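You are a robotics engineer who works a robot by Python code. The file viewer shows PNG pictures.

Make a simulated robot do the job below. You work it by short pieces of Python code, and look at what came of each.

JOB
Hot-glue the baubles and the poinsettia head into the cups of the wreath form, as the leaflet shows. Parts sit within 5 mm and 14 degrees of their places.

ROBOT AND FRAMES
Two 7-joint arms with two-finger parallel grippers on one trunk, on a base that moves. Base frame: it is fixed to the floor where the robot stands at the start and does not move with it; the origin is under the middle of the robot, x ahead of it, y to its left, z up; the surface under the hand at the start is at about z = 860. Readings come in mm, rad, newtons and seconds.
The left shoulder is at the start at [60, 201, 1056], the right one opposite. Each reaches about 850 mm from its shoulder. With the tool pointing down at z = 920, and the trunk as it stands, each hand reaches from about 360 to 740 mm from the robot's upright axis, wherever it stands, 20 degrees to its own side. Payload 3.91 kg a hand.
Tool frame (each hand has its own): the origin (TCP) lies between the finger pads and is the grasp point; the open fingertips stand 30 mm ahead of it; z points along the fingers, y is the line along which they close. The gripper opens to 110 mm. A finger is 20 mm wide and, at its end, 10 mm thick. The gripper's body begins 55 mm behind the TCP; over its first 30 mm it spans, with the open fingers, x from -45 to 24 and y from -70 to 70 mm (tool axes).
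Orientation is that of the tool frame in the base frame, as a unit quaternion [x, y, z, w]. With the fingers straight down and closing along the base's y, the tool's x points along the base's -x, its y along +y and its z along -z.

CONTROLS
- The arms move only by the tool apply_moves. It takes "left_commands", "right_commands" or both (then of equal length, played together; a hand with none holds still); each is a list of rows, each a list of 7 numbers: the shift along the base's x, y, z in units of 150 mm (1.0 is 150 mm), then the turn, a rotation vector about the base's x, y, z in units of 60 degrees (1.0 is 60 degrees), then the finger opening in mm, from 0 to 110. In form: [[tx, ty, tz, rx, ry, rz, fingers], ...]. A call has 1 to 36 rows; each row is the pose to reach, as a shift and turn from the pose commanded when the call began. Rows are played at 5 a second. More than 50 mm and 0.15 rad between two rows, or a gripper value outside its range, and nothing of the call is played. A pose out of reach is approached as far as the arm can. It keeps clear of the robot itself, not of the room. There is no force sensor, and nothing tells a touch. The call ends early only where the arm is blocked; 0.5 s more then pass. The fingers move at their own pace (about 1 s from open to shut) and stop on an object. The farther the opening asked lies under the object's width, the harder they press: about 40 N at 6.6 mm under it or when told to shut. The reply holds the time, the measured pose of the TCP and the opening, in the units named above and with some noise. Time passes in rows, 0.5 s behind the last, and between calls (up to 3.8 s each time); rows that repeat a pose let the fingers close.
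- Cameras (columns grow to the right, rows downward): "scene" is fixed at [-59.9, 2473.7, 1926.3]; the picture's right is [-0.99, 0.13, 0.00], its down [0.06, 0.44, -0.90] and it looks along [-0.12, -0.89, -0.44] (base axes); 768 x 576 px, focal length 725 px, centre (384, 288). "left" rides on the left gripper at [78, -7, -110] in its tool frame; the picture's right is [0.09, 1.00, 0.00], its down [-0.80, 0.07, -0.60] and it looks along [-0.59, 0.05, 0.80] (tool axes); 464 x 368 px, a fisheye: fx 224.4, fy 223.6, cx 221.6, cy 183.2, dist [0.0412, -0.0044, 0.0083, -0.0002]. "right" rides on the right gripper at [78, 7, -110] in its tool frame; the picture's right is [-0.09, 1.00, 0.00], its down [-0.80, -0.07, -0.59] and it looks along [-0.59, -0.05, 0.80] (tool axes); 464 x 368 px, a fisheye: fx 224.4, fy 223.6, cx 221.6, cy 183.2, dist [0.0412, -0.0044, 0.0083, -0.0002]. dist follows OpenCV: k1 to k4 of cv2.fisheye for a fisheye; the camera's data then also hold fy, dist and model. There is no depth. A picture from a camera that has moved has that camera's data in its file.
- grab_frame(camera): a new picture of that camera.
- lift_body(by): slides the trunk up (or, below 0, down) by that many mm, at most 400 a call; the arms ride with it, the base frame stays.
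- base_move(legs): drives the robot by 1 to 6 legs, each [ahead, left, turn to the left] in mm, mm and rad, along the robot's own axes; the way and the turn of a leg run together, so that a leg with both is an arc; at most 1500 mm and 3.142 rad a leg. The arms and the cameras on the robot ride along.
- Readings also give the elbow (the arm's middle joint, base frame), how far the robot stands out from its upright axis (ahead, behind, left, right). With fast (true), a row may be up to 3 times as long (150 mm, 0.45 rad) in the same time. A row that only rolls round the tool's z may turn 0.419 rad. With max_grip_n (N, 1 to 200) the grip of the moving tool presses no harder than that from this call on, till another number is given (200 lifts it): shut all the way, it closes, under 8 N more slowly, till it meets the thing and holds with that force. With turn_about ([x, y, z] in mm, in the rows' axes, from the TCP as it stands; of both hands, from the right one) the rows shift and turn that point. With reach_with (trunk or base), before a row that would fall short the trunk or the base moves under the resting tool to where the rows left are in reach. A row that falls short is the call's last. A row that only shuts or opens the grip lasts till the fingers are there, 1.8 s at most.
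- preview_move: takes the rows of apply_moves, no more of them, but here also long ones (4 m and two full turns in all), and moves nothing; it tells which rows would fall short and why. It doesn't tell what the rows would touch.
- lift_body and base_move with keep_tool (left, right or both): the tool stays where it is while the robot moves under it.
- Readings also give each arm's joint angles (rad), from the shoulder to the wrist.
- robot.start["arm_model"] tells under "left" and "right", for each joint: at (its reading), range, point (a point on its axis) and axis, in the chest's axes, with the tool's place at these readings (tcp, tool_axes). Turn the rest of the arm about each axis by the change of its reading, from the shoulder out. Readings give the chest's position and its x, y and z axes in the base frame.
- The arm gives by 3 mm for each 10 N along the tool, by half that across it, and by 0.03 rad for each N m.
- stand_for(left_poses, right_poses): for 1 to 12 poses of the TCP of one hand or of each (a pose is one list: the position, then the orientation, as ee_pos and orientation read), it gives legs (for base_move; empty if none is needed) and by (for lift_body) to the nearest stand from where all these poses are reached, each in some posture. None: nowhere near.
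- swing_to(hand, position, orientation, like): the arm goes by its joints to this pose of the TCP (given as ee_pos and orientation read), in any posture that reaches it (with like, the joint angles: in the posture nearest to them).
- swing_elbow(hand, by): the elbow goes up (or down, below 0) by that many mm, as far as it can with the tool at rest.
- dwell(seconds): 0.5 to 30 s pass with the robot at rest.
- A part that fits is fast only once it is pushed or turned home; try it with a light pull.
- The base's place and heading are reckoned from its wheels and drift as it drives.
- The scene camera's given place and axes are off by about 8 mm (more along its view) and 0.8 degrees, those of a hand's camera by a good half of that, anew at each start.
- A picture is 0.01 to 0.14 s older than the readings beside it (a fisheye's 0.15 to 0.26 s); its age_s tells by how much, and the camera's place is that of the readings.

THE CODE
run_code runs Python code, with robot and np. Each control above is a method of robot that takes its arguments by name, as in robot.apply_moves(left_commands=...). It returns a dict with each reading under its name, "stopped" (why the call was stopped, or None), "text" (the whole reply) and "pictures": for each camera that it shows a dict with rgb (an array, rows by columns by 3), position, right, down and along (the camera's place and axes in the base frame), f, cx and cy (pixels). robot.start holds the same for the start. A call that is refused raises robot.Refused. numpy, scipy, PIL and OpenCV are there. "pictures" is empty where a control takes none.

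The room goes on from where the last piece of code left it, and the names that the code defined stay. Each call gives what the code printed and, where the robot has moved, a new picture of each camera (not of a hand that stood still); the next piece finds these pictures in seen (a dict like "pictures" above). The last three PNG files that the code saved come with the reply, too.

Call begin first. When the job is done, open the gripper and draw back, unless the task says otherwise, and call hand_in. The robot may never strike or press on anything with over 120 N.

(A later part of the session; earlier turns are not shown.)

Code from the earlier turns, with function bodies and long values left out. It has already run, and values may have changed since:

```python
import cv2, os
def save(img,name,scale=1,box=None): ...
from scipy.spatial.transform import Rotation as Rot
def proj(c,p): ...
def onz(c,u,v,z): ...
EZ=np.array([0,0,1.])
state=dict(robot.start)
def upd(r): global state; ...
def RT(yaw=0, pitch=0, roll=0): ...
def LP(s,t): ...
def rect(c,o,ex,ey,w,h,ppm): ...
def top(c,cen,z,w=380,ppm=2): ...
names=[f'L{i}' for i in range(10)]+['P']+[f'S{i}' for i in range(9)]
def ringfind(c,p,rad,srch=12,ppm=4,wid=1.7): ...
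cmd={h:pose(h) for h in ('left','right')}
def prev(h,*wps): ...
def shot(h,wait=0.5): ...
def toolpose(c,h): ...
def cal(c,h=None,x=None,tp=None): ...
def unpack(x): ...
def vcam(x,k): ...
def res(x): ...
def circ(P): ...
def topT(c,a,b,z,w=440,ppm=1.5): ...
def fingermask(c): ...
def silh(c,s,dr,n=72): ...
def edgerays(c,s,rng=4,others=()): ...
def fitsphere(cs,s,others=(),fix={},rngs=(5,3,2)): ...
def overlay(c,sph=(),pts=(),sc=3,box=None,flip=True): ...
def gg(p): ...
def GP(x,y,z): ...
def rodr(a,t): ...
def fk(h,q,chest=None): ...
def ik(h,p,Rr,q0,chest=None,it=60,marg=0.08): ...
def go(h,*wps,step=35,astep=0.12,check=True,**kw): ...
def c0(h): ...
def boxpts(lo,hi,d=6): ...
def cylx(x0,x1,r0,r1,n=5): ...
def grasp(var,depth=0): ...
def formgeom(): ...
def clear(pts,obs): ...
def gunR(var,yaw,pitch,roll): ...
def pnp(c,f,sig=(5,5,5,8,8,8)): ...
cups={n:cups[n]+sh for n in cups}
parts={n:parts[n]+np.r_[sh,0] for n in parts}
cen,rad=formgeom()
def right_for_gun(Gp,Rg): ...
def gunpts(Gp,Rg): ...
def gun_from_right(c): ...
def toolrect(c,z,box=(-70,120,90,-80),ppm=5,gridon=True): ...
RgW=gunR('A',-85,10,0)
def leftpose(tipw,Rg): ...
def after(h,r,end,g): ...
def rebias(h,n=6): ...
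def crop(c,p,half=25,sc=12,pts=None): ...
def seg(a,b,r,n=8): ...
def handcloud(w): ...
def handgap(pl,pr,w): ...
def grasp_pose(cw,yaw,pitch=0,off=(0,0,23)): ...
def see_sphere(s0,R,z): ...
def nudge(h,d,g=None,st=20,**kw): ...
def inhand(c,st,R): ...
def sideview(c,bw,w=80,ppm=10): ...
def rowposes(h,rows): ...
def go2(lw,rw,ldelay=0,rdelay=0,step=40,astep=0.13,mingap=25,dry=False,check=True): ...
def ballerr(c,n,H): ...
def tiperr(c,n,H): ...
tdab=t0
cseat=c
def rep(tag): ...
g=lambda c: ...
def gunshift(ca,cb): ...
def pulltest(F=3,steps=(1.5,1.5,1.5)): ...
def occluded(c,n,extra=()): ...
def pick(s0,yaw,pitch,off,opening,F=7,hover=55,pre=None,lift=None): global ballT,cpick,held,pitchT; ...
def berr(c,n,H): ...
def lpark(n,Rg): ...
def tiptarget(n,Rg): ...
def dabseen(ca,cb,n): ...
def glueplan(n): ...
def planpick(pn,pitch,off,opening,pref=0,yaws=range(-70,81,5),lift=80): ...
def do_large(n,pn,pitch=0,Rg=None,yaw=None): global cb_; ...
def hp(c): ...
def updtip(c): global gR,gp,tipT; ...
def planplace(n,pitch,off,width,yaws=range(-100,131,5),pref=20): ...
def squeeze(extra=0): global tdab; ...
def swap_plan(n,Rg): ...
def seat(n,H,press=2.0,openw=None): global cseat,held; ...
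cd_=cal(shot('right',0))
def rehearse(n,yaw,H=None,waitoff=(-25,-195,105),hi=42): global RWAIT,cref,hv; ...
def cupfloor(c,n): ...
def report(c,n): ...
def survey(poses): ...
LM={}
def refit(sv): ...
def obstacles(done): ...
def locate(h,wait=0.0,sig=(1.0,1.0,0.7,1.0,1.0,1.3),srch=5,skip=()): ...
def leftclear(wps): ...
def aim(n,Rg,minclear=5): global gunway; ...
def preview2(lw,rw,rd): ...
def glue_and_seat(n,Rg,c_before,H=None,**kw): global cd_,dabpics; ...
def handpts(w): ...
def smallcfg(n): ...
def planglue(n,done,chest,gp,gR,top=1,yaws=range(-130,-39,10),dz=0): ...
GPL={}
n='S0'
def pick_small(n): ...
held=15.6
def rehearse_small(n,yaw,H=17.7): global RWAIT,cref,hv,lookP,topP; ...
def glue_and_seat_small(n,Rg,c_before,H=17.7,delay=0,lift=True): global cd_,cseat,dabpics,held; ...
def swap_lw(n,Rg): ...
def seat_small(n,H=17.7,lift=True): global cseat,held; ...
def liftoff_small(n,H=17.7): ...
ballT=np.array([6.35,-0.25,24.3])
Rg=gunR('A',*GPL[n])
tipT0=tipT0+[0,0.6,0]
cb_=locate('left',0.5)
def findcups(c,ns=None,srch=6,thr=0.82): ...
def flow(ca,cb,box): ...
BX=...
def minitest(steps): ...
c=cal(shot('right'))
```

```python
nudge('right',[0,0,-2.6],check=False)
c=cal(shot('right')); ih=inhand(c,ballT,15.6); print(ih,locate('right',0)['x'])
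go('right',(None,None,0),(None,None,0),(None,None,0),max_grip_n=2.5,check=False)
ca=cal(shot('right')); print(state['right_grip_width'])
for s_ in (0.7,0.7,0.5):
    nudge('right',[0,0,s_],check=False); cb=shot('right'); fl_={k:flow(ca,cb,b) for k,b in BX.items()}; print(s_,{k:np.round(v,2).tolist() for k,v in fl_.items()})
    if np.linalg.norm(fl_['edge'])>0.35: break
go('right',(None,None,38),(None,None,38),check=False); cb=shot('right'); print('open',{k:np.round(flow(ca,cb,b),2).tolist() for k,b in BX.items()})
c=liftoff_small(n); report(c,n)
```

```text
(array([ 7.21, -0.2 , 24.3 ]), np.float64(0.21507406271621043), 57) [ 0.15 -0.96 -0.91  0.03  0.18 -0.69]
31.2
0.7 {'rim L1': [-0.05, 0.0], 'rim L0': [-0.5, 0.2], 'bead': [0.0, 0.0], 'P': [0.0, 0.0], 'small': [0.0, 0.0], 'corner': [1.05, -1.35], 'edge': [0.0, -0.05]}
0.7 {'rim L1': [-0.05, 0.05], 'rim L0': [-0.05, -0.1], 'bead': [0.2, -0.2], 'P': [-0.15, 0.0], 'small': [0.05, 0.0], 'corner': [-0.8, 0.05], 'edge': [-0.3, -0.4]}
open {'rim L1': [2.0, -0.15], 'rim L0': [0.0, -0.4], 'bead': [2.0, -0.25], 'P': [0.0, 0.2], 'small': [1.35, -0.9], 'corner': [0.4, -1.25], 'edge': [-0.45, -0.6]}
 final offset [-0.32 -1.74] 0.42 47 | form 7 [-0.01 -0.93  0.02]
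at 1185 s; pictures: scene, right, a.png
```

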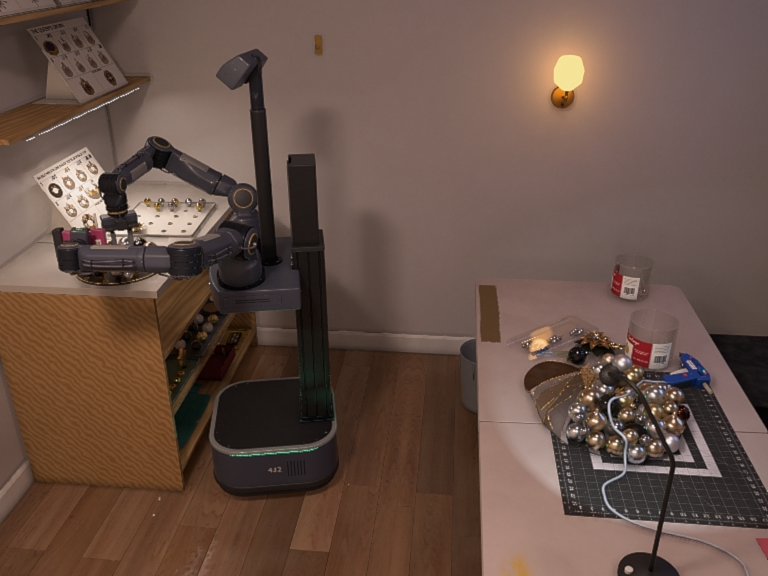

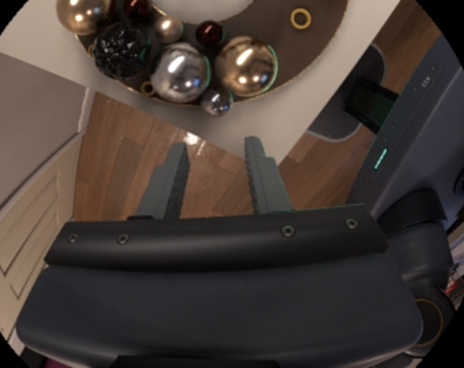

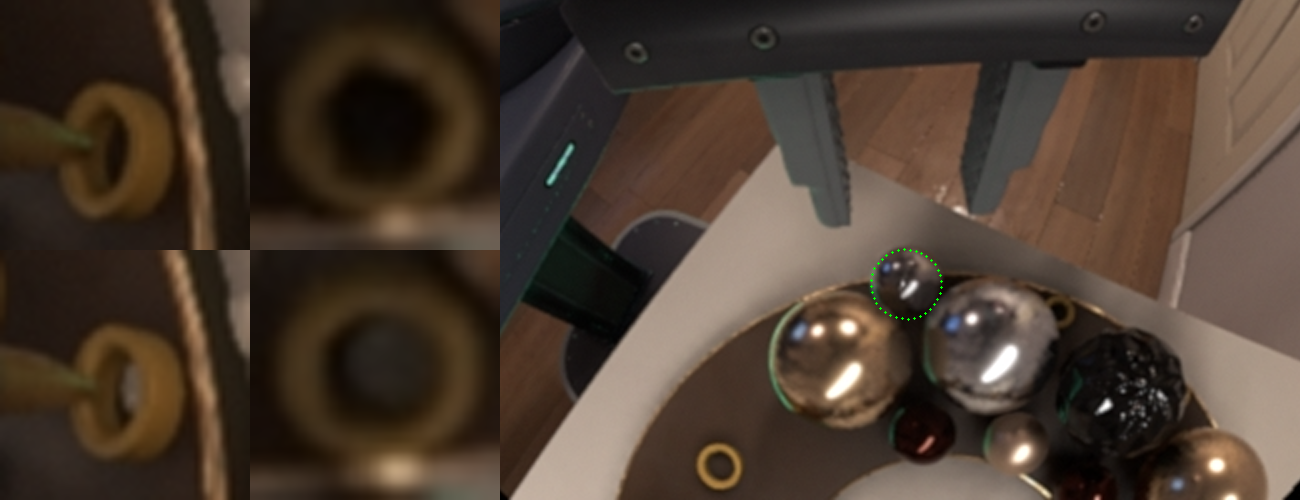

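```python
def pick_small(n):
    global held
    pn,yaw,pitch,off=smallcfg(n); pyaw,cp,q=planpick(pn,pitch,off,42,pref=0,yaws=range(-80,61,5),lift=85); print(' pick',pyaw,round(cp,1),q); assert cp>6
    s0=np.r_[parts[pn][:2],886.4,15.6]; p,Rr=grasp_pose(s0,pyaw,pitch,off)
    go('right',([520,-200,1010],RT((yaw_now()+pyaw)/2,pitch),42))
    c=pick(s0,pyaw,pitch,off,42,hover=50,pre=[(p+[-30,60,90],Rr,42)],lift=lambda p:[(p+[0,0,45],None,None,20),(p+[-20,40,88],None)]); parts.pop(pn); return c
def yaw_now():
    x=cmd['right'][1].apply([0,1,0]); return np.degrees(np.arctan2(-x[0],x[1]))
def do_small(m):
    global n,cb_,Rg,ballT
    n=m; pn,yaw,pitch,off=smallcfg(n)
    c=pick_small(n); ih,e,k=inhand(c,ballT,15.6)
    if e<0.25: ballT[0]=0.5*(ballT[0]+ih[0])
    go('right',([500,-300,1005],RT((yaw_now()+yaw)/2,pitch)))
    rehearse_small(n,yaw); Rg=gunR('A',*GPL[n]); cb_=aim(n,Rg)
    c=glue_and_seat_small(n,Rg,cb_); report(c,n)
do_small('S2')
```

```text
pick 15 10.2 [ 1.19  0.73  0.86  0.91 -0.83  1.5  -0.81]
 seen [-0.53 -0.21  0.  ] 0.11 70
 before close [ 6.07  0.28 24.44] 3 0.12 72
 closed 30.8 [ 5.99 -0.31 23.09] 0.12 39
 in hand (array([ 5.5 , -0.37, 23.77]), np.float64(0.08659377172833693), 41) 30.8
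 high 9 [-0.87  2.89 -0.35] 0.25
 look 8 [ 0.18  0.22 -0.6 ] 0.26 []
 gun path clear 11.4
 tip 25 6 [-0.19 -0.46  3.03] 0.23 [-0.28  0.26 -0.48] [-2.61 -0.92 -1.71  2.53]
 tip 6 4 [-0.88  0.07 -0.19] 0.21 [-0.59  0.54 -0.33] 
 tip 0 4 [-0.74  0.5  -0.04] 0.22 [-0.11 -0.06  0.46] 
 tip 0 4 [ 0.58  0.38 -0.18] 0.21 [-0.27  0.51 -0.47] 
 squeeze 52.7 56.9 cup floor [13.18  0.66] [24.54  0.71]
Traceback (most recent call last):
  File "code94", line 18, in <module>
    do_small('S2')
    ~~~~~~~~^^^^^^
  File "code94", line 17, in do_small
    c=glue_and_seat_small(n,Rg,cb_); report(c,n)
  File "code88", line 25, in glue_and_seat_small
    if b1[0]-b0[0]<12: raise RuntimeError('no dab seen')
                       ^^^^^^^^^^^^^^^^^^^^^^^^^^^^^^^^^
RuntimeError: no dab seen
at 1224 s; pictures: scene, right, left
```

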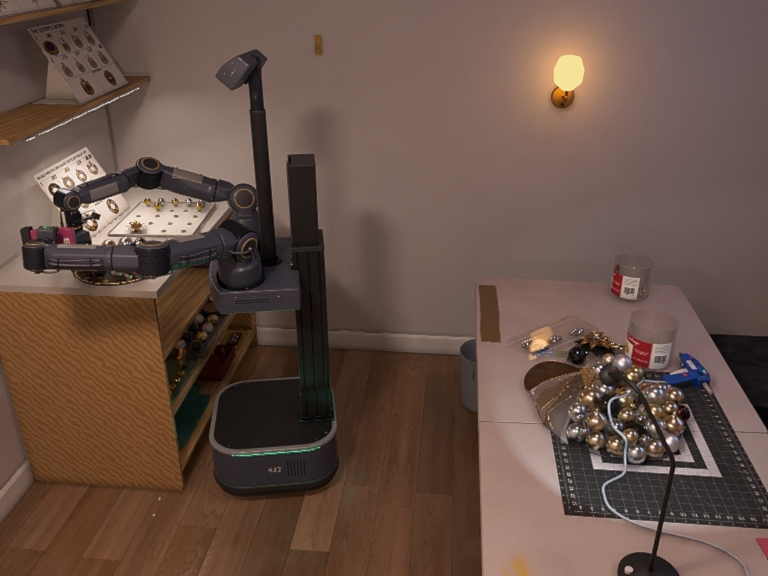

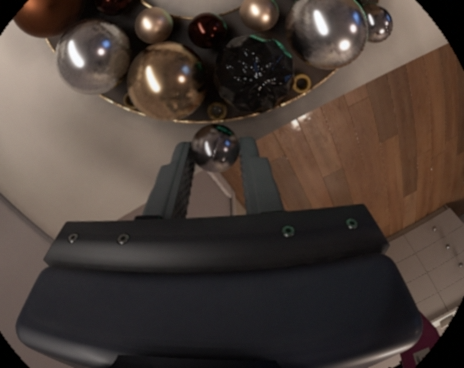

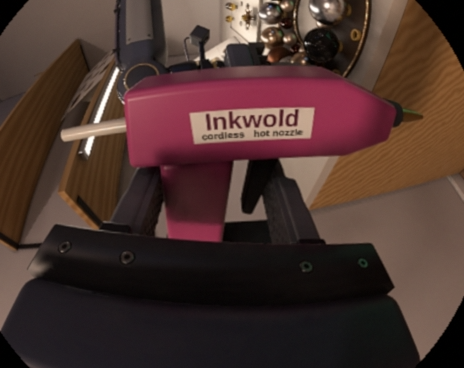

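```python
br=lambda im,k=2.2:np.clip(im*k,0,255).astype(np.uint8)
save(np.hstack([br(crop(x,cups[n],12,12,[])[0]) for x in (cref,cd_)]+[br(cv2.resize(x['rgb'][102:134,408:440],(288,288),interpolation=cv2.INTER_CUBIC),1.5) for x in (dabpics[0],dabpics[-1])]),'a.png')
print(state['time_s']-tdab)
```

```text
5.600000000000136
at 1224 s; pictures: a.png
```

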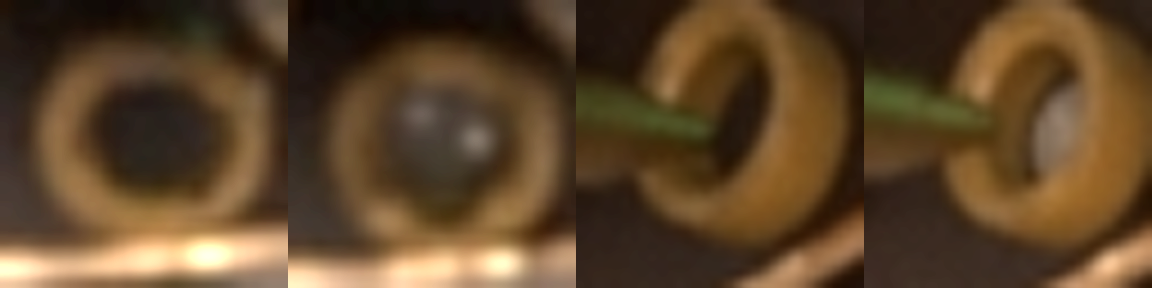

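```python
c=seat_small(n); report(c,n)
def glue_and_seat_small(n,Rg,c_before,H=17.7,delay=0,lift=True):
    global dabpics,cd_,held,cseat
    o=rad[n]; lw=swap_lw(n,Rg); rw=[topP,(lookP[0],None,None,26),(None,None),(None,None)]
    for rd in range(0,8):
        k,gaps=go2(lw,rw,rdelay=rd,step=48,dry=True)
        if gaps.min()>45: break
    assert gaps.min()>45,gaps
    t=preview2(lw,rw,rd); assert 'every row is in reach' in t,t
    w1,w2,ims=squeeze(0); dabpics=[c_before]+ims
    go2(lw,rw,rdelay=rd,step=48,check=False)
    cd_=locate('right',0); b0,b1=cupfloor(cref,n),cupfloor(cd_,n); print(' squeeze',w1,w2,'cup floor',np.round(b0,2),np.round(b1,2))
    if b1[0]<1.4*b0[0]+3: raise RuntimeError('no dab seen')
    return seat_small(n,H,lift)
```

```text
look 7 [ 1.54  1.03 -1.22] 5.6
 hover 7 [1.31 0.48 0.62] 6.7
 hover 7 [-0.01  0.88  0.44] 7.4
 seated at 8.4 7 [ 1.07 -0.73  1.94] inhand [ 5.14 -0.88 23.77] [ 5.76 -0.2  23.77]
Traceback (most recent call last):
  File "code96", line 2, in <module>
    c=seat_small(n); report(c,n)
  File "code88", line 40, in seat_small
    if e[2]>1.8 or ih[0]-ballT[0]<-1.8: raise RuntimeError('not down')
                                        ^^^^^^^^^^^^^^^^^^^^^^^^^^^^^^
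RuntimeError: not down
at 1227 s; pictures: scene, right
```

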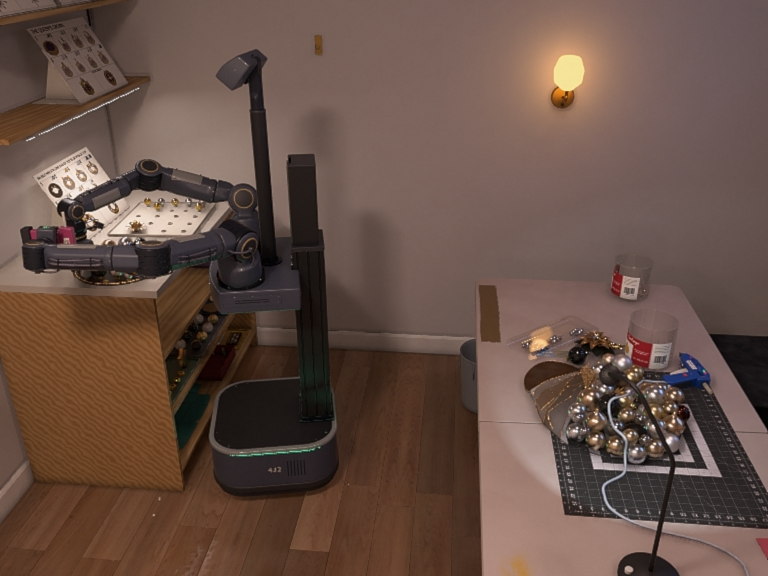

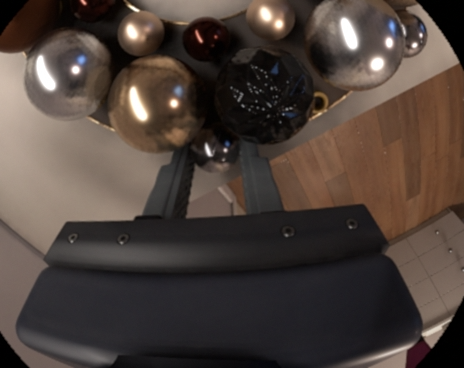

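```python
ballT=np.array([5.76,-0.45,22.9]); H=17.7
p=cmd['right'][0]
go('right',(p+[0,0,7.5],None),(p+[-1.0,0.75,8.0],None),(None,None),(None,None),check=False)
c=locate('right',0); e=berr(c,n,H+7); print('hover',c['n'],e,round(state['time_s']-tdab,1),inhand(c,ballT,15.6))
assert np.linalg.norm(e[:2])<2
p=cmd['right'][0]-e*[0.5,0.5,0.7]
go('right',(p+[0,0,-4],None),(p+[0,0,-8.3],None),(None,None),check=False); ts=state['time_s']-tdab
c=locate('right',0.5); e=berr(c,n,H); print('seated at',round(ts,1),c['n'],e,inhand(c,ballT,15.6),c['x'])
save(overlay(c,list(LM.values())+[np.r_[cups[n]+[0,0,H],15.6]],[cups['S1']],sc=4,box=(60,0,380,200)),'a.png')
```

```text
hover 7 [-1.11  1.47 -0.03] 9.8 (array([ 5.41, -0.4 , 22.9 ]), np.float64(0.23709860661156057), 37)
seated at 10.6 7 [ 0.27 -0.28  2.65] (array([ 5.41, -1.06, 22.9 ]), np.float64(0.38054012505864065), 38) [-0.91 -0.1  -0.01 -0.03  0.01 -1.08]
at 1229 s; pictures: scene, a.png
```

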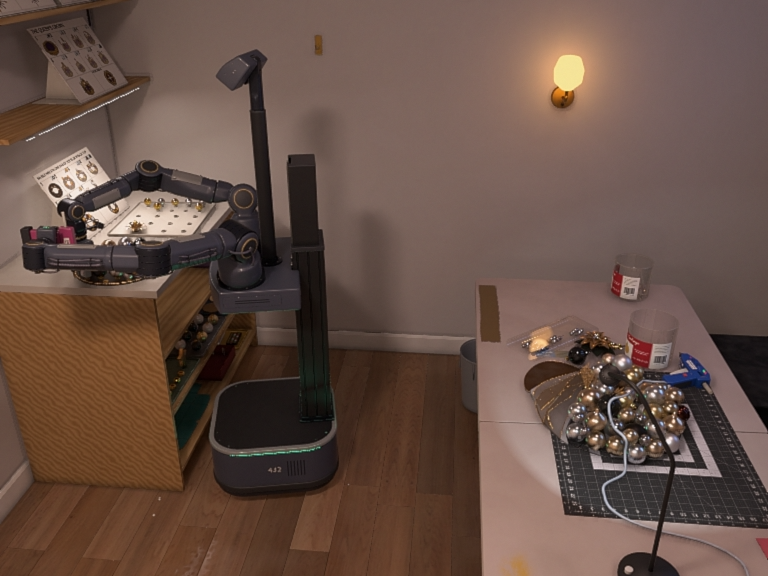

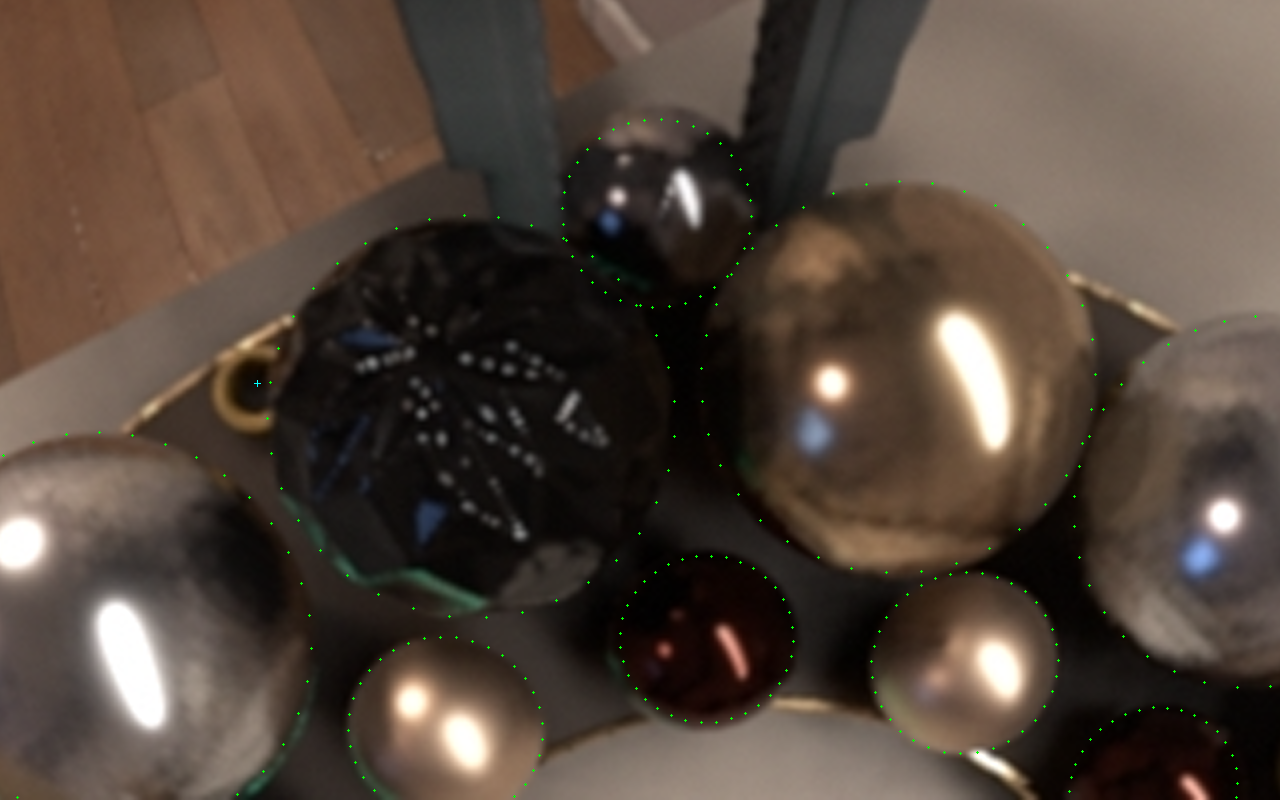

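```python
ballT=np.array([5.8,-0.4,23.7]); o=rad[n]
p=cmd['right'][0]
go('right',(p+[0,0,7.0],None),(p-o*1.3+[0,0,7.5],None),(None,None),(None,None),check=False)
c=locate('right',0); e=berr(c,n,H+5.5)+o*1.3; print('hover',c['n'],e,round(state['time_s']-tdab,1))
assert np.linalg.norm(e[:2])<2
p=cmd['right'][0]-e*[0.5,0.5,0.7]
go('right',(p+[0,0,-3.5],None),(p+[0,0,-6.8],None),(None,None),check=False); ts=state['time_s']-tdab
c=locate('right',0.5); e=berr(c,n,H); print('seated at',round(ts,1),c['n'],e,e@o,inhand(c,ballT,15.6),c['x'],c['raw'][0]-cmd['right'][0])
save(overlay(c,list(LM.values())+[np.r_[cups[n]+[0,0,H],15.6]],[cups['S1']],sc=4,box=(60,0,380,200)),'a.png')
```

```text
hover 7 [-0.05  0.98 -0.44] 12.0
seated at 12.7 7 [-0.87 -1.04  2.04] -1.3508908922549534 (array([ 4.94, -1.88, 23.7 ]), np.float64(0.33583401993120976), 40) [ 0.41 -0.27  0.22 -0.02  0.04 -0.94] [-0.28  1.43  2.1 ]
at 1231 s; pictures: scene, a.png
```

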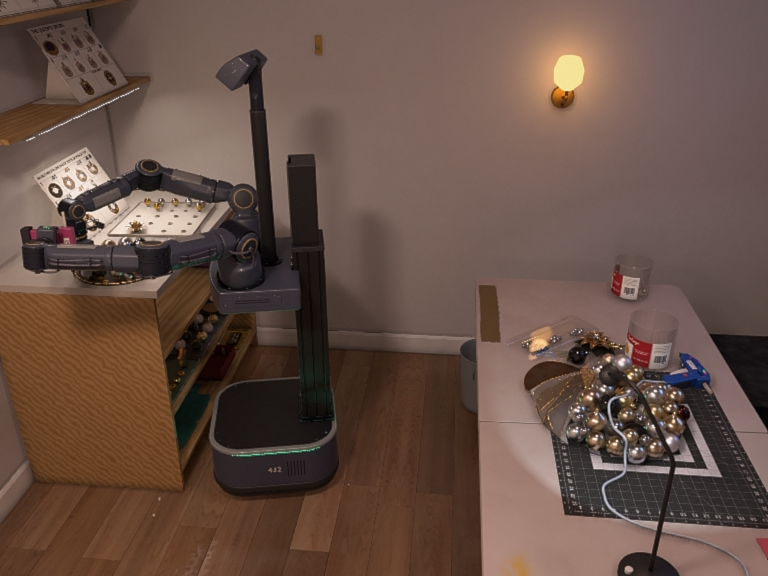

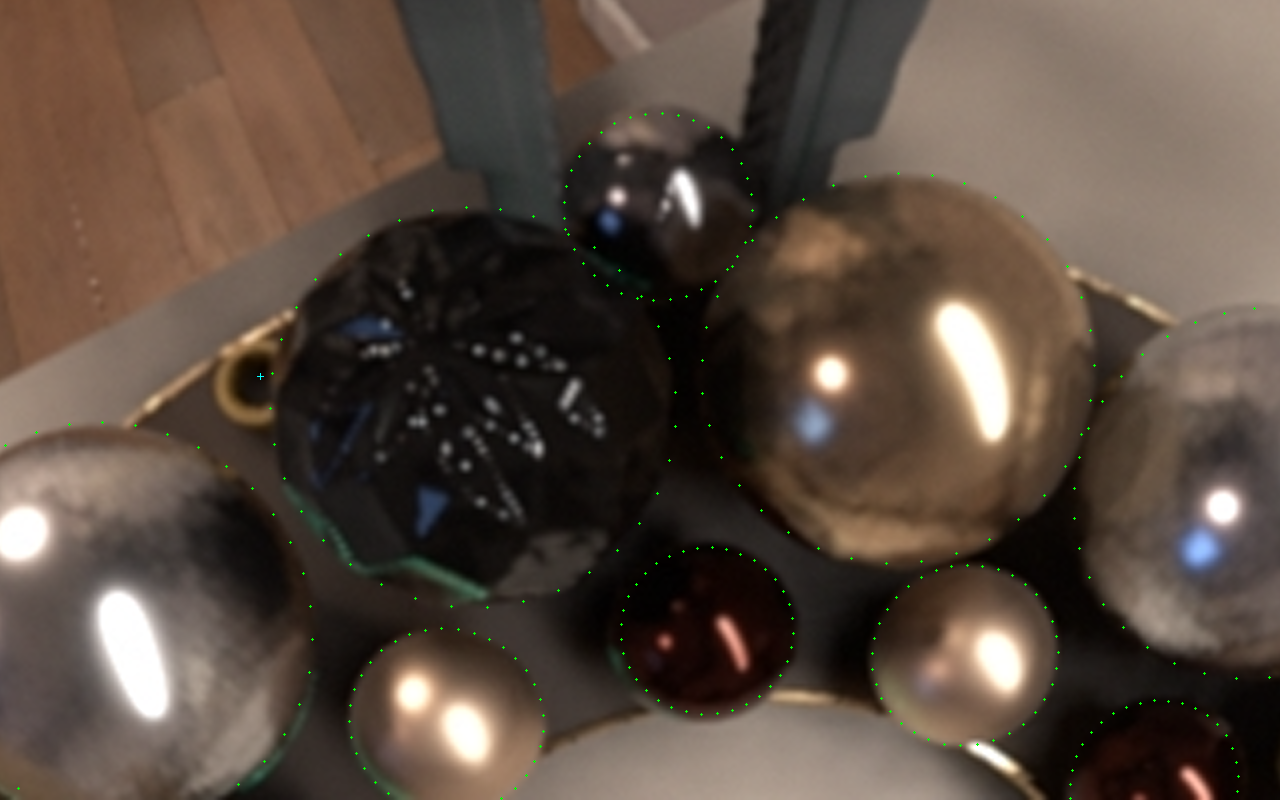

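```python
cstuck=c; p=cmd['right'][0]
go('right',(p+[0,0,9],None,None,5),(p+o*4+[0,0,14],None,None,5),(p+o*6+[0,0,39],None,None,12),check=False)
cl3=locate('right',0.5); print(berr(cl3,n,H+38),ringfind(cl3,cups[n],7,4),cups[n],inhand(cl3,ballT,15.6))
go('right',(cmd['right'][0]+[0,0,55],None,None,25),grasp_pose([560,-20,1040],60,0,ballT))
go2([leftpose([560,230,975],RgW)],None)
cl=cal(shot('left')); bw0=cl['tp'][0]+cl['tp'][1].apply([84,-15,135]); ims=[]
for yw in (95,30):
    go2(None,[grasp_pose(bw0+([0,-25,0] if yw<90 else 0),yw,0,ballT)])
    cl=cal(shot('left')); cr=cal(shot('right',0)); bw=cr['tp'][0]+cr['tp'][1].apply(ballT); ims.append(sideview(cl,bw,70,9))
save(np.hstack(ims),'a.png')
save(np.hstack([br(crop(x,cups[n],14,12,[cups[n]+[7*np.cos(a),7*np.sin(a),0] for a in np.linspace(0,6.28,8,endpoint=False)])[0]) for x in (cref,cd_,cl3)]),'b.png')
```

```text
[3.72 3.21 0.38] (array([676.47, 115.91, 872.47]), 0.68315589427948) [676.58 114.93 872.47] (array([ 5.4 , -0.55, 23.7 ]), np.float64(0.34863163933745955), 42)
at 1243 s; pictures: scene, right, left, a.png, b.png
```

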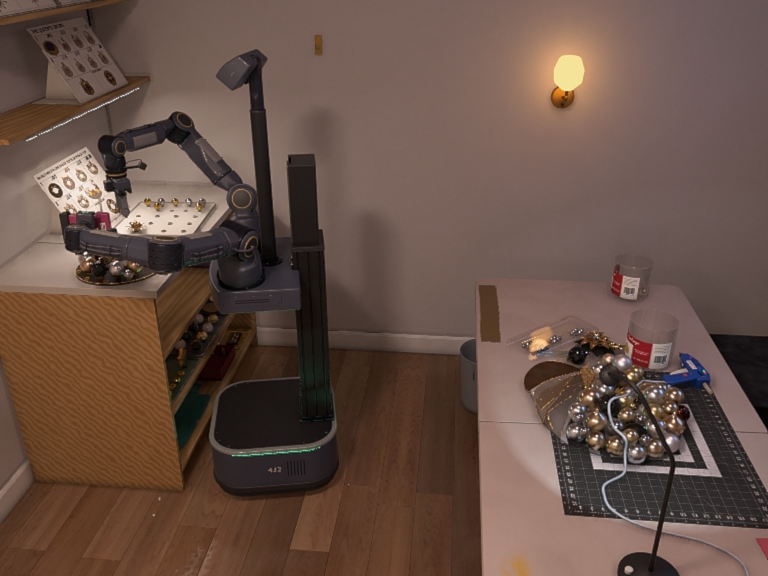

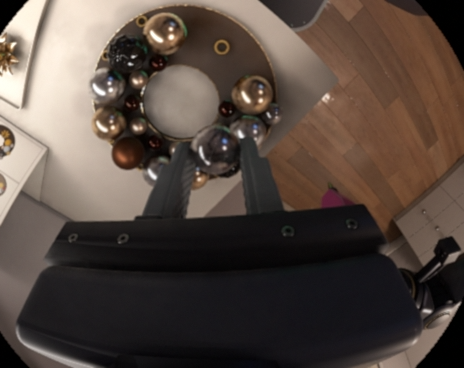

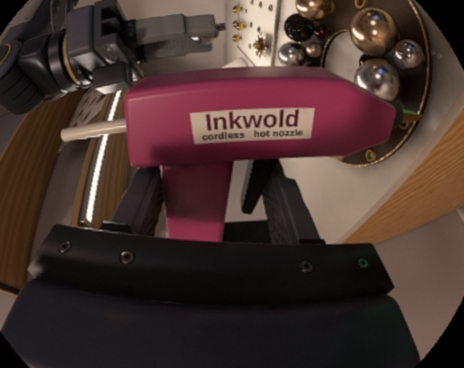

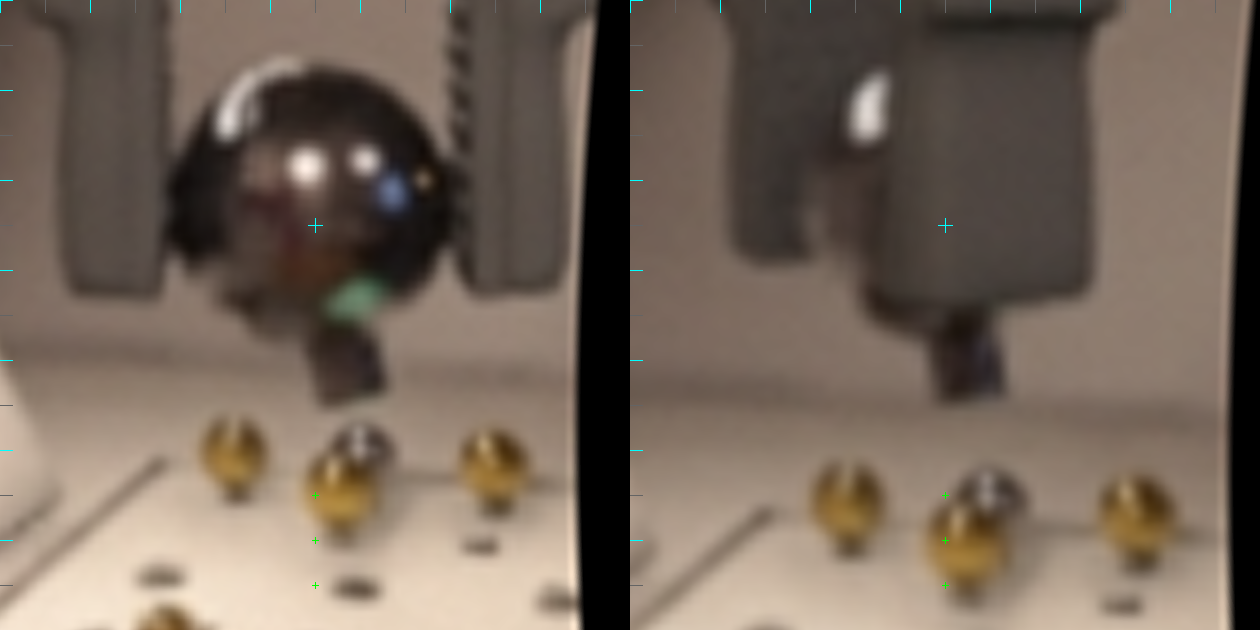

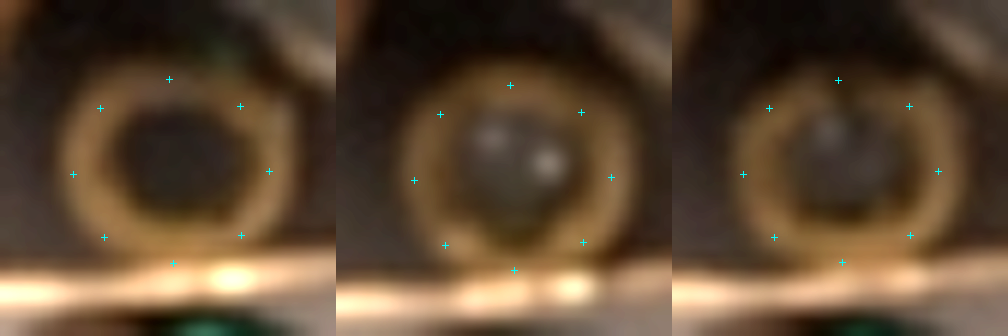

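```python
ballT=np.array([5.3,-0.25,21.5]); nd=np.array([1.2,4.7,21.2]); nd/=np.linalg.norm(nd)
R0_=RT(10,0); v=R0_.apply(nd); ax=np.cross(v,[0,0,-1]); Rc_=Rot.from_rotvec(ax/np.linalg.norm(ax)*np.arcsin(np.linalg.norm(ax)))*R0_; print(Rc_.apply(nd))
sock=np.array([473.2,-407.4,886.4])
go2([leftpose([560,330,975],RgW)],[([500,-200,1040],RT(20,0)),(sock+[0,0,45]-Rc_.apply(ballT),Rc_)])
c=cal(shot('right')); q=onz(c,*proj(c,sock*[1,1,0]+[0,0,869]),869); print(c['tp'][0]+c['tp'][1].apply(ballT)-sock,inhand(c,ballT,15.6))
save(crop(c,q,25,10,[q])[0],'a.png')
e=c['tp'][0]+c['tp'][1].apply(ballT)-(sock+[0,0,45]); p=cmd['right'][0]-e*0.7
go('right',(p+[0,0,-33],None,None,16),(p+[0,0,-44.5],None,None,4))
c=cal(shot('right')); print(c['tp'][0]+c['tp'][1].apply(ballT)-sock,inhand(c,ballT,15.6))
save(overlay(c,[np.r_[sock,15.6]],sc=5,box=(150,90,290,200)),'b.png')
```

```text
[-0. -0. -1.]
[-1.18  2.74 46.01] (array([ 5.87, -0.27, 21.5 ]), np.float64(0.05727646883375925), 41)
[ 0.91 -0.66  0.19] (array([ 5.86, -0.33, 21.5 ]), np.float64(0.16730687298323943), 41)
at 1249 s; pictures: scene, right, left, a.png, b.png
```

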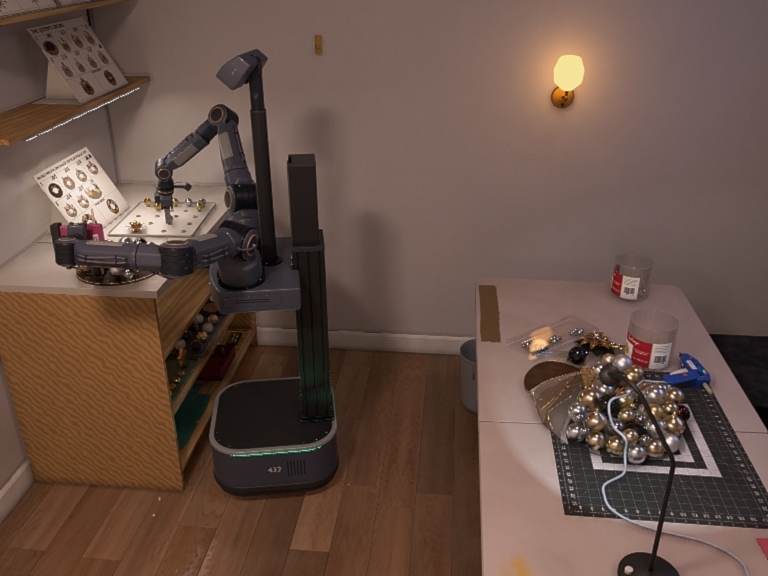

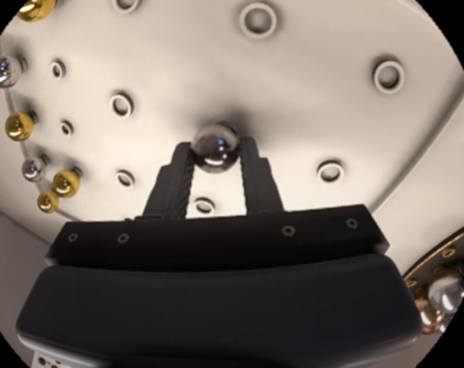

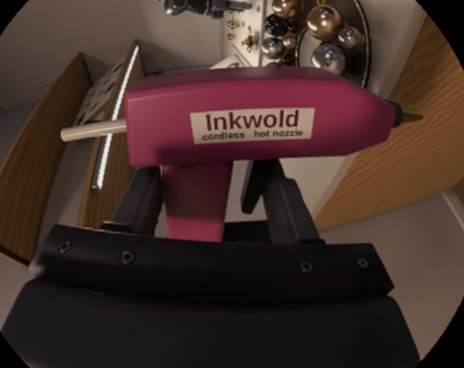

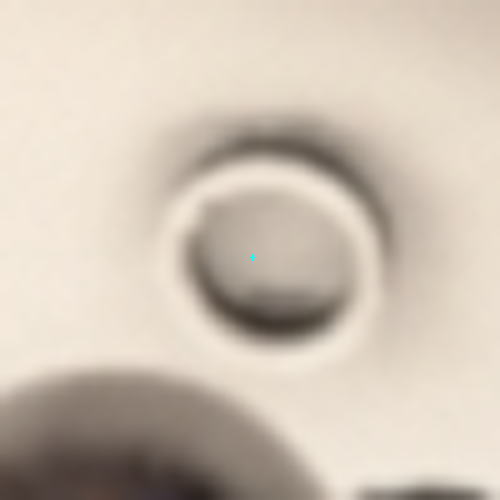

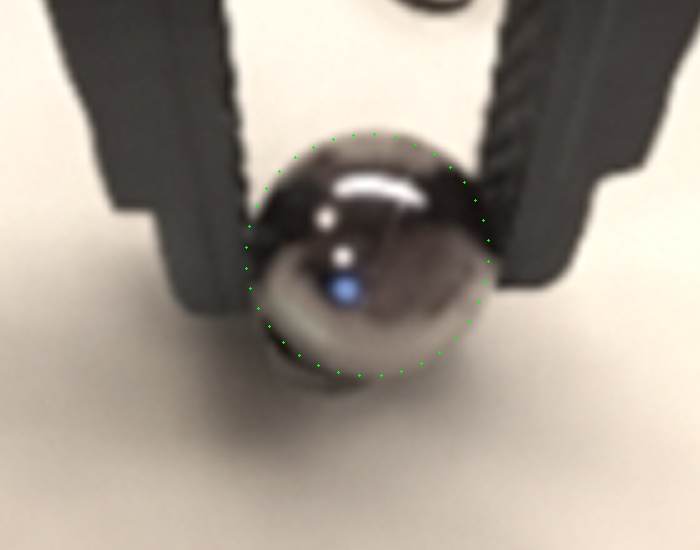

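```python
go('right',(None,None,42),(None,None,42),check=False); held=None
p=cmd['right'][0]; Rr=cmd['right'][1]
go('right',(p-Rr.apply([0,0,35]),None,None,10),(p-Rr.apply([0,0,55]),None,None,20))
c=shot('right',1.0); c=cal(c)
s,e,k=fitsphere([c],np.r_[sock,15.6],fix={2:886.4,3:15.6},rngs=(3.5,2,1.5)); print(s,e,k,s[:3]-sock)
save(overlay(c,[s],sc=2),'a.png')
```

```text
[ 474.64 -407.93  886.4    15.6 ] 0.10842589046828977 72 [ 1.44 -0.53  0.  ]
at 1253 s; pictures: scene, right, a.png
```

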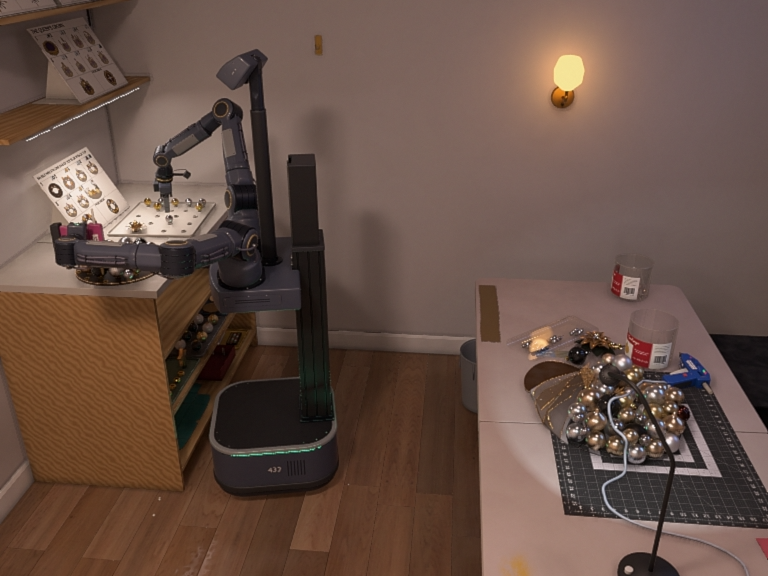

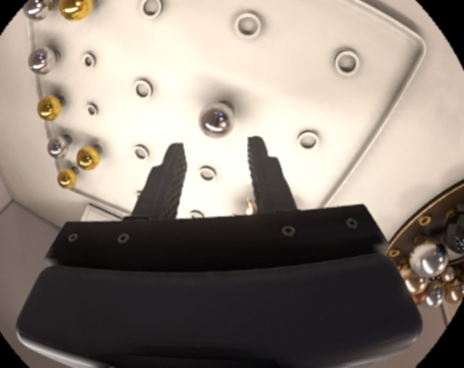

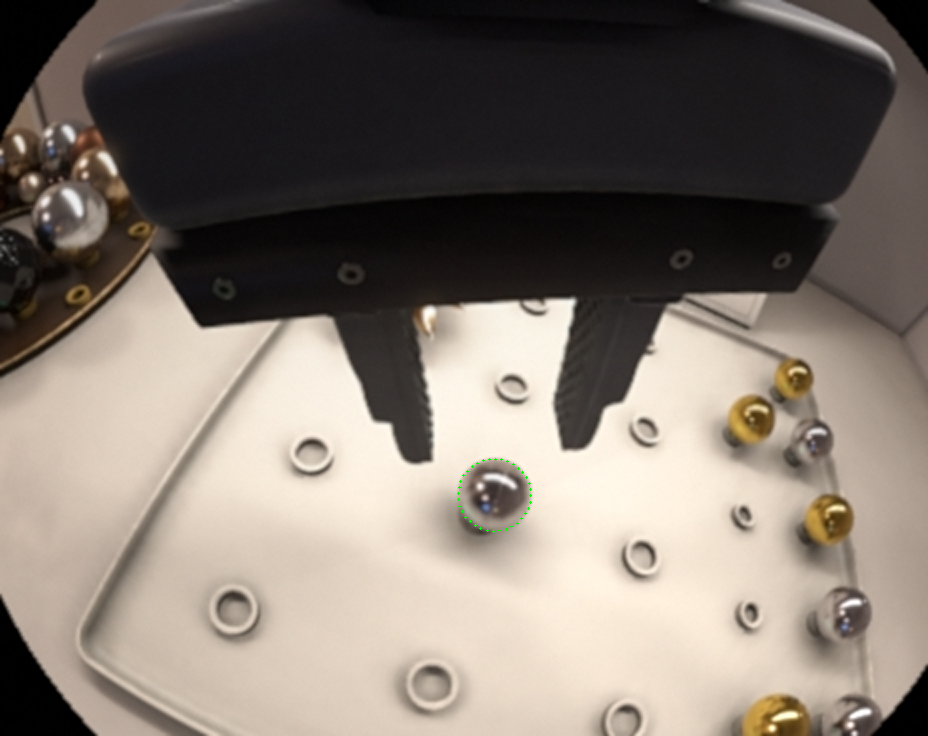

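```python
s2=s.copy(); views=[]
for yaw in (-5,50):
    Rr=RT(yaw,38); d=np.array([np.cos(np.radians(yaw)),np.sin(np.radians(yaw)),0])
    p=np.r_[s2[:2],942]-d*35
    go('right',(p+[0,0,15],Rr,60),(p,None))
    c=cal(shot('right',0.5)); ss,e,k=fitsphere([c],s2,fix={2:886.4,3:15.6},rngs=(3.5,2,1.5)); print(ss,e,k); views.append((c,ss))
save(np.hstack([sideview(c,ss[:3],60,10) for c,ss in views]),'a.png')
```

```text
[ 472.82 -407.82  886.4    15.6 ] 0.09533779064735004 72
[ 474.43 -408.94  886.4    15.6 ] 0.10065902290701079 72
at 1258 s; pictures: scene, right, a.png
```

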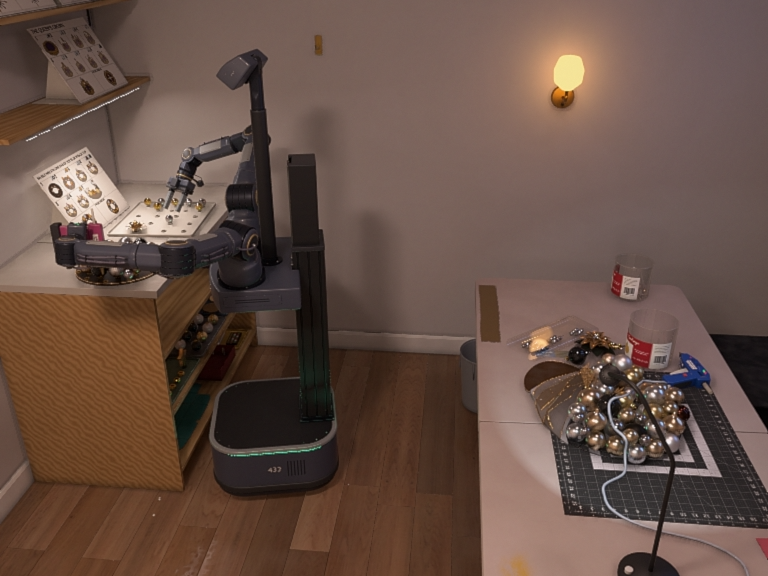

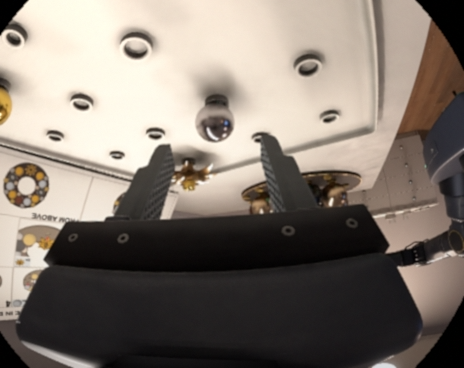

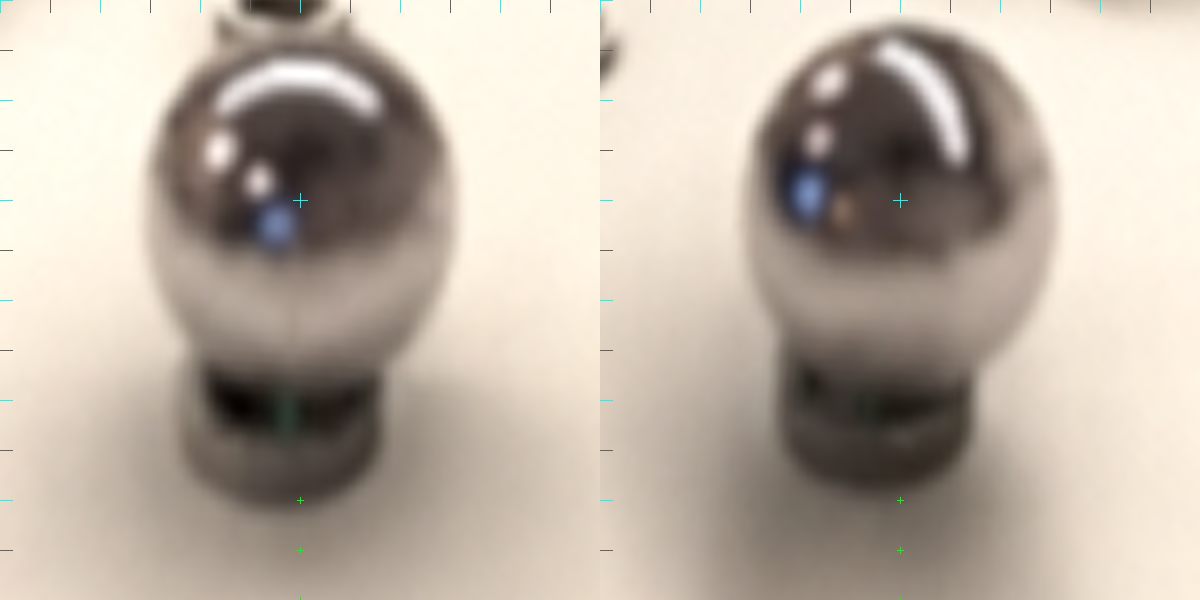

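```python
ims=[]
for c,ss in views:
    bw=ss[:3]; d=bw-c['position']; d[2]=0; d/=np.linalg.norm(d); ex=np.cross(d,EZ); print(d,ex,c['position'])
    im=rect(c,bw-ex*18+EZ*(-5),ex,-EZ,36,30,16).astype(float)
    im=np.clip((im/110)**0.7*255,0,255).astype(np.uint8)
    for x in (-3.75,0,3.75): cv2.line(im,(int((18+x)*16),0),(int((18+x)*16),120),(0,255,255),1)
    for z in (15,20,21.7,25): cv2.line(im,(0,int((z-5)*16)),(30,int((z-5)*16)),(0,255,255),1)
    ims.append(im)
save(np.hstack(ims),'a.png')
```

```text
[ 0.99 -0.17  0.  ] [-0.17 -0.99  0.  ] [ 317.83 -381.62  980.32]
[0.7  0.71 0.  ] [ 0.71 -0.7   0.  ] [ 364.91 -520.7   980.96]
at 1258 s; pictures: a.png
```

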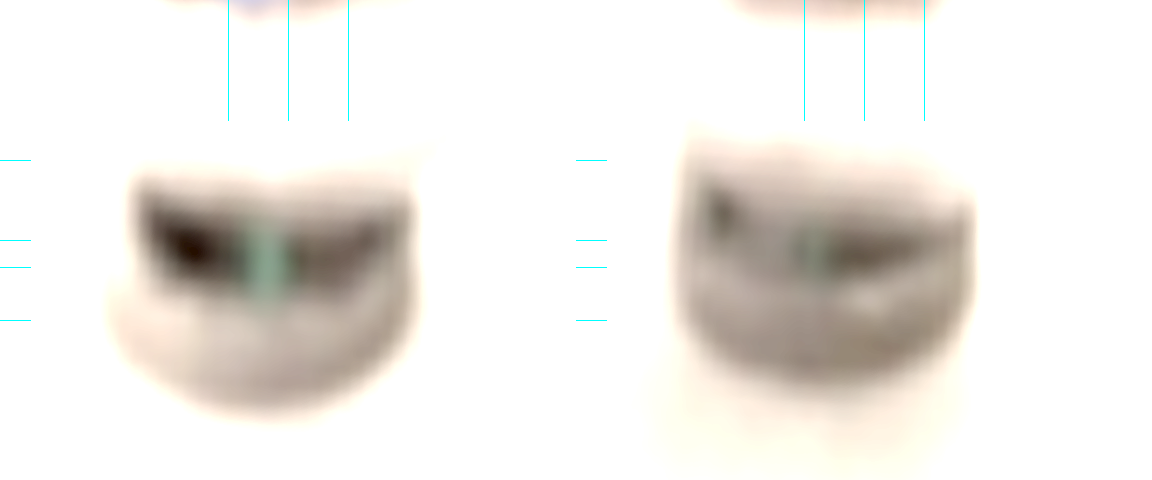

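```python
parts['s2']=np.r_[474.6,-408.3,886.4,15.6]
def pick_small(n,home=True):
    global held
    pn,yaw,pitch,off=smallcfg(n); pyaw,cp,q=planpick(pn,pitch,off,42,pref=0,yaws=range(-80,61,5),lift=85); print(' pick',pyaw,round(cp,1),q); assert cp>6
    s0=np.r_[parts[pn][:2],886.4,15.6]; p,Rr=grasp_pose(s0,pyaw,pitch,off)
    if home: go('right',([520,-200,1010],RT((yaw_now()+pyaw)/2,pitch),42))
    c=pick(s0,pyaw,pitch,off,42,F=13,hover=50,pre=[(p+[-30,60,90],Rr,42)],lift=lambda p:[(p+[0,0,45],None,None,20),(p+[-20,40,88],None)]); parts.pop(pn); return c
go('right',(cmd['right'][0]+[0,0,30],None))
n='S2'; c=pick_small(n,home=False)
print(ballT)
save(overlay(c,[np.r_[c['tp'][0]+c['tp'][1].apply(ballT),15.6]],sc=3,box=(120,60,320,220)),'a.png')
```

```text
pick 0 41.4 [ 1.19  0.41  0.82  1.54 -0.65  1.23 -0.24]
 seen [ 0.08 -0.51  0.  ] 0.12 71
 before close [ 7.27  0.04 23.55] 1 0.1 72
 closed 30.8 [ 7.13 -0.37 23.7 ] 0.12 42
 in hand (array([ 7.08, -0.26, 23.63]), np.float64(0.08979119631930388), 41) 30.8
[ 7.2  -0.2  23.63]
at 1271 s; pictures: scene, right, a.png
```

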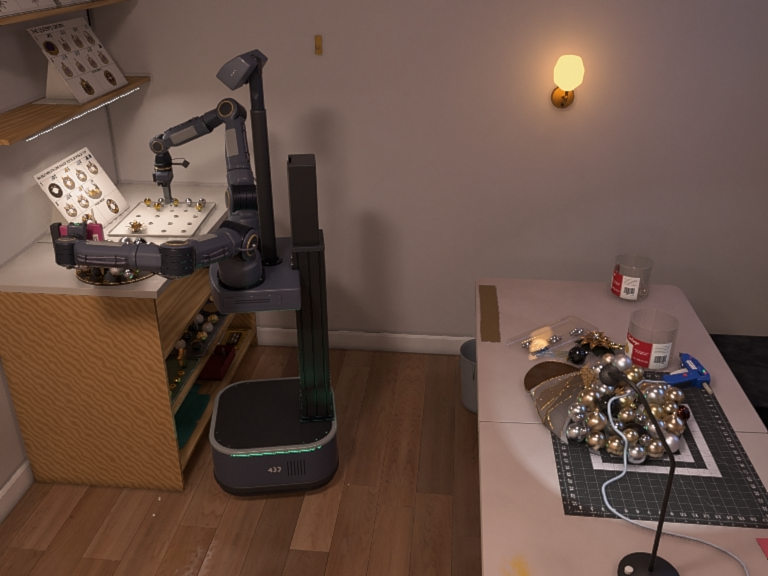

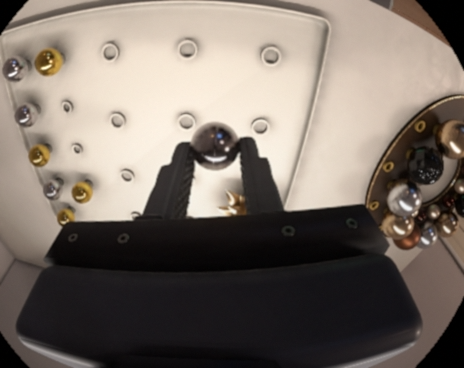

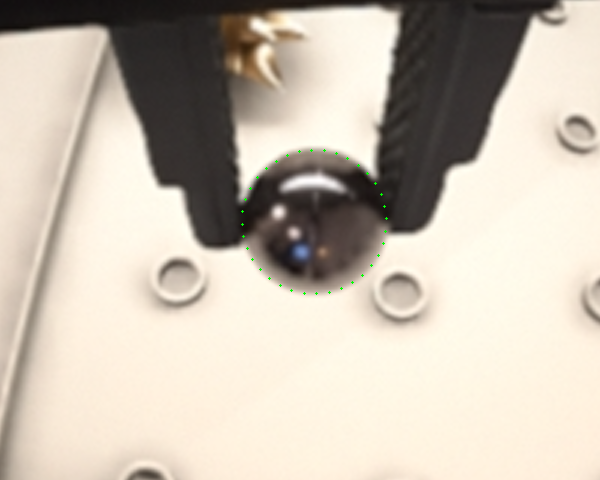

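```python
ballT=np.array([7.15,-0.25,23.63])
pn,yaw,pitch,off=smallcfg(n)
go('right',([500,-300,1005],RT((yaw_now()+yaw)/2,pitch)))
rehearse_small(n,yaw)
q,sc=ringfind(cref,cups[n],7,4); print('direct',q-cups[n],sc)
go('right',topP,(lookP[0],None,None,26),(None,None),(None,None),check=False)
c=locate('right',0); print('look',berr(c,n,17.7+38)-rad[n]*5,c['n'],c['x']); q,sc=ringfind(c,cups[n],7,4); print('direct',q-cups[n],sc)
def cupview(c,n,w=36,ppm=14):
    im=top(c,cups[n],cups[n][2],w,ppm); im=np.clip((im/max(np.percentile(im,97),40))**0.8*255,0,255).astype(np.uint8); m=int(w/2*ppm)
    for r in (5,8.6): 
        for a in np.arange(0,360,20): cv2.circle(im,(int(m+r*ppm*np.cos(np.radians(a))),int(m+r*ppm*np.sin(np.radians(a)))),1,(0,255,255),-1)
    return im
save(np.hstack([cupview(cref,n),cupview(c,n)]),'a.png')
```

```text
high 9 [-0.79  2.84 -1.49] 0.23
 look 7 [0.05 1.   0.34] 0.25 []
direct [-0.37  0.79  0.  ] 0.6665217280387878
look [ 0.57 -1.95 -0.1 ] 8 [ 0.32 -1.34 -0.64 -0.16 -0.05 -3.5 ]
direct [-0.24  0.31  0.  ] 0.7354647517204285
at 1283 s; pictures: scene, right, left, a.png
```

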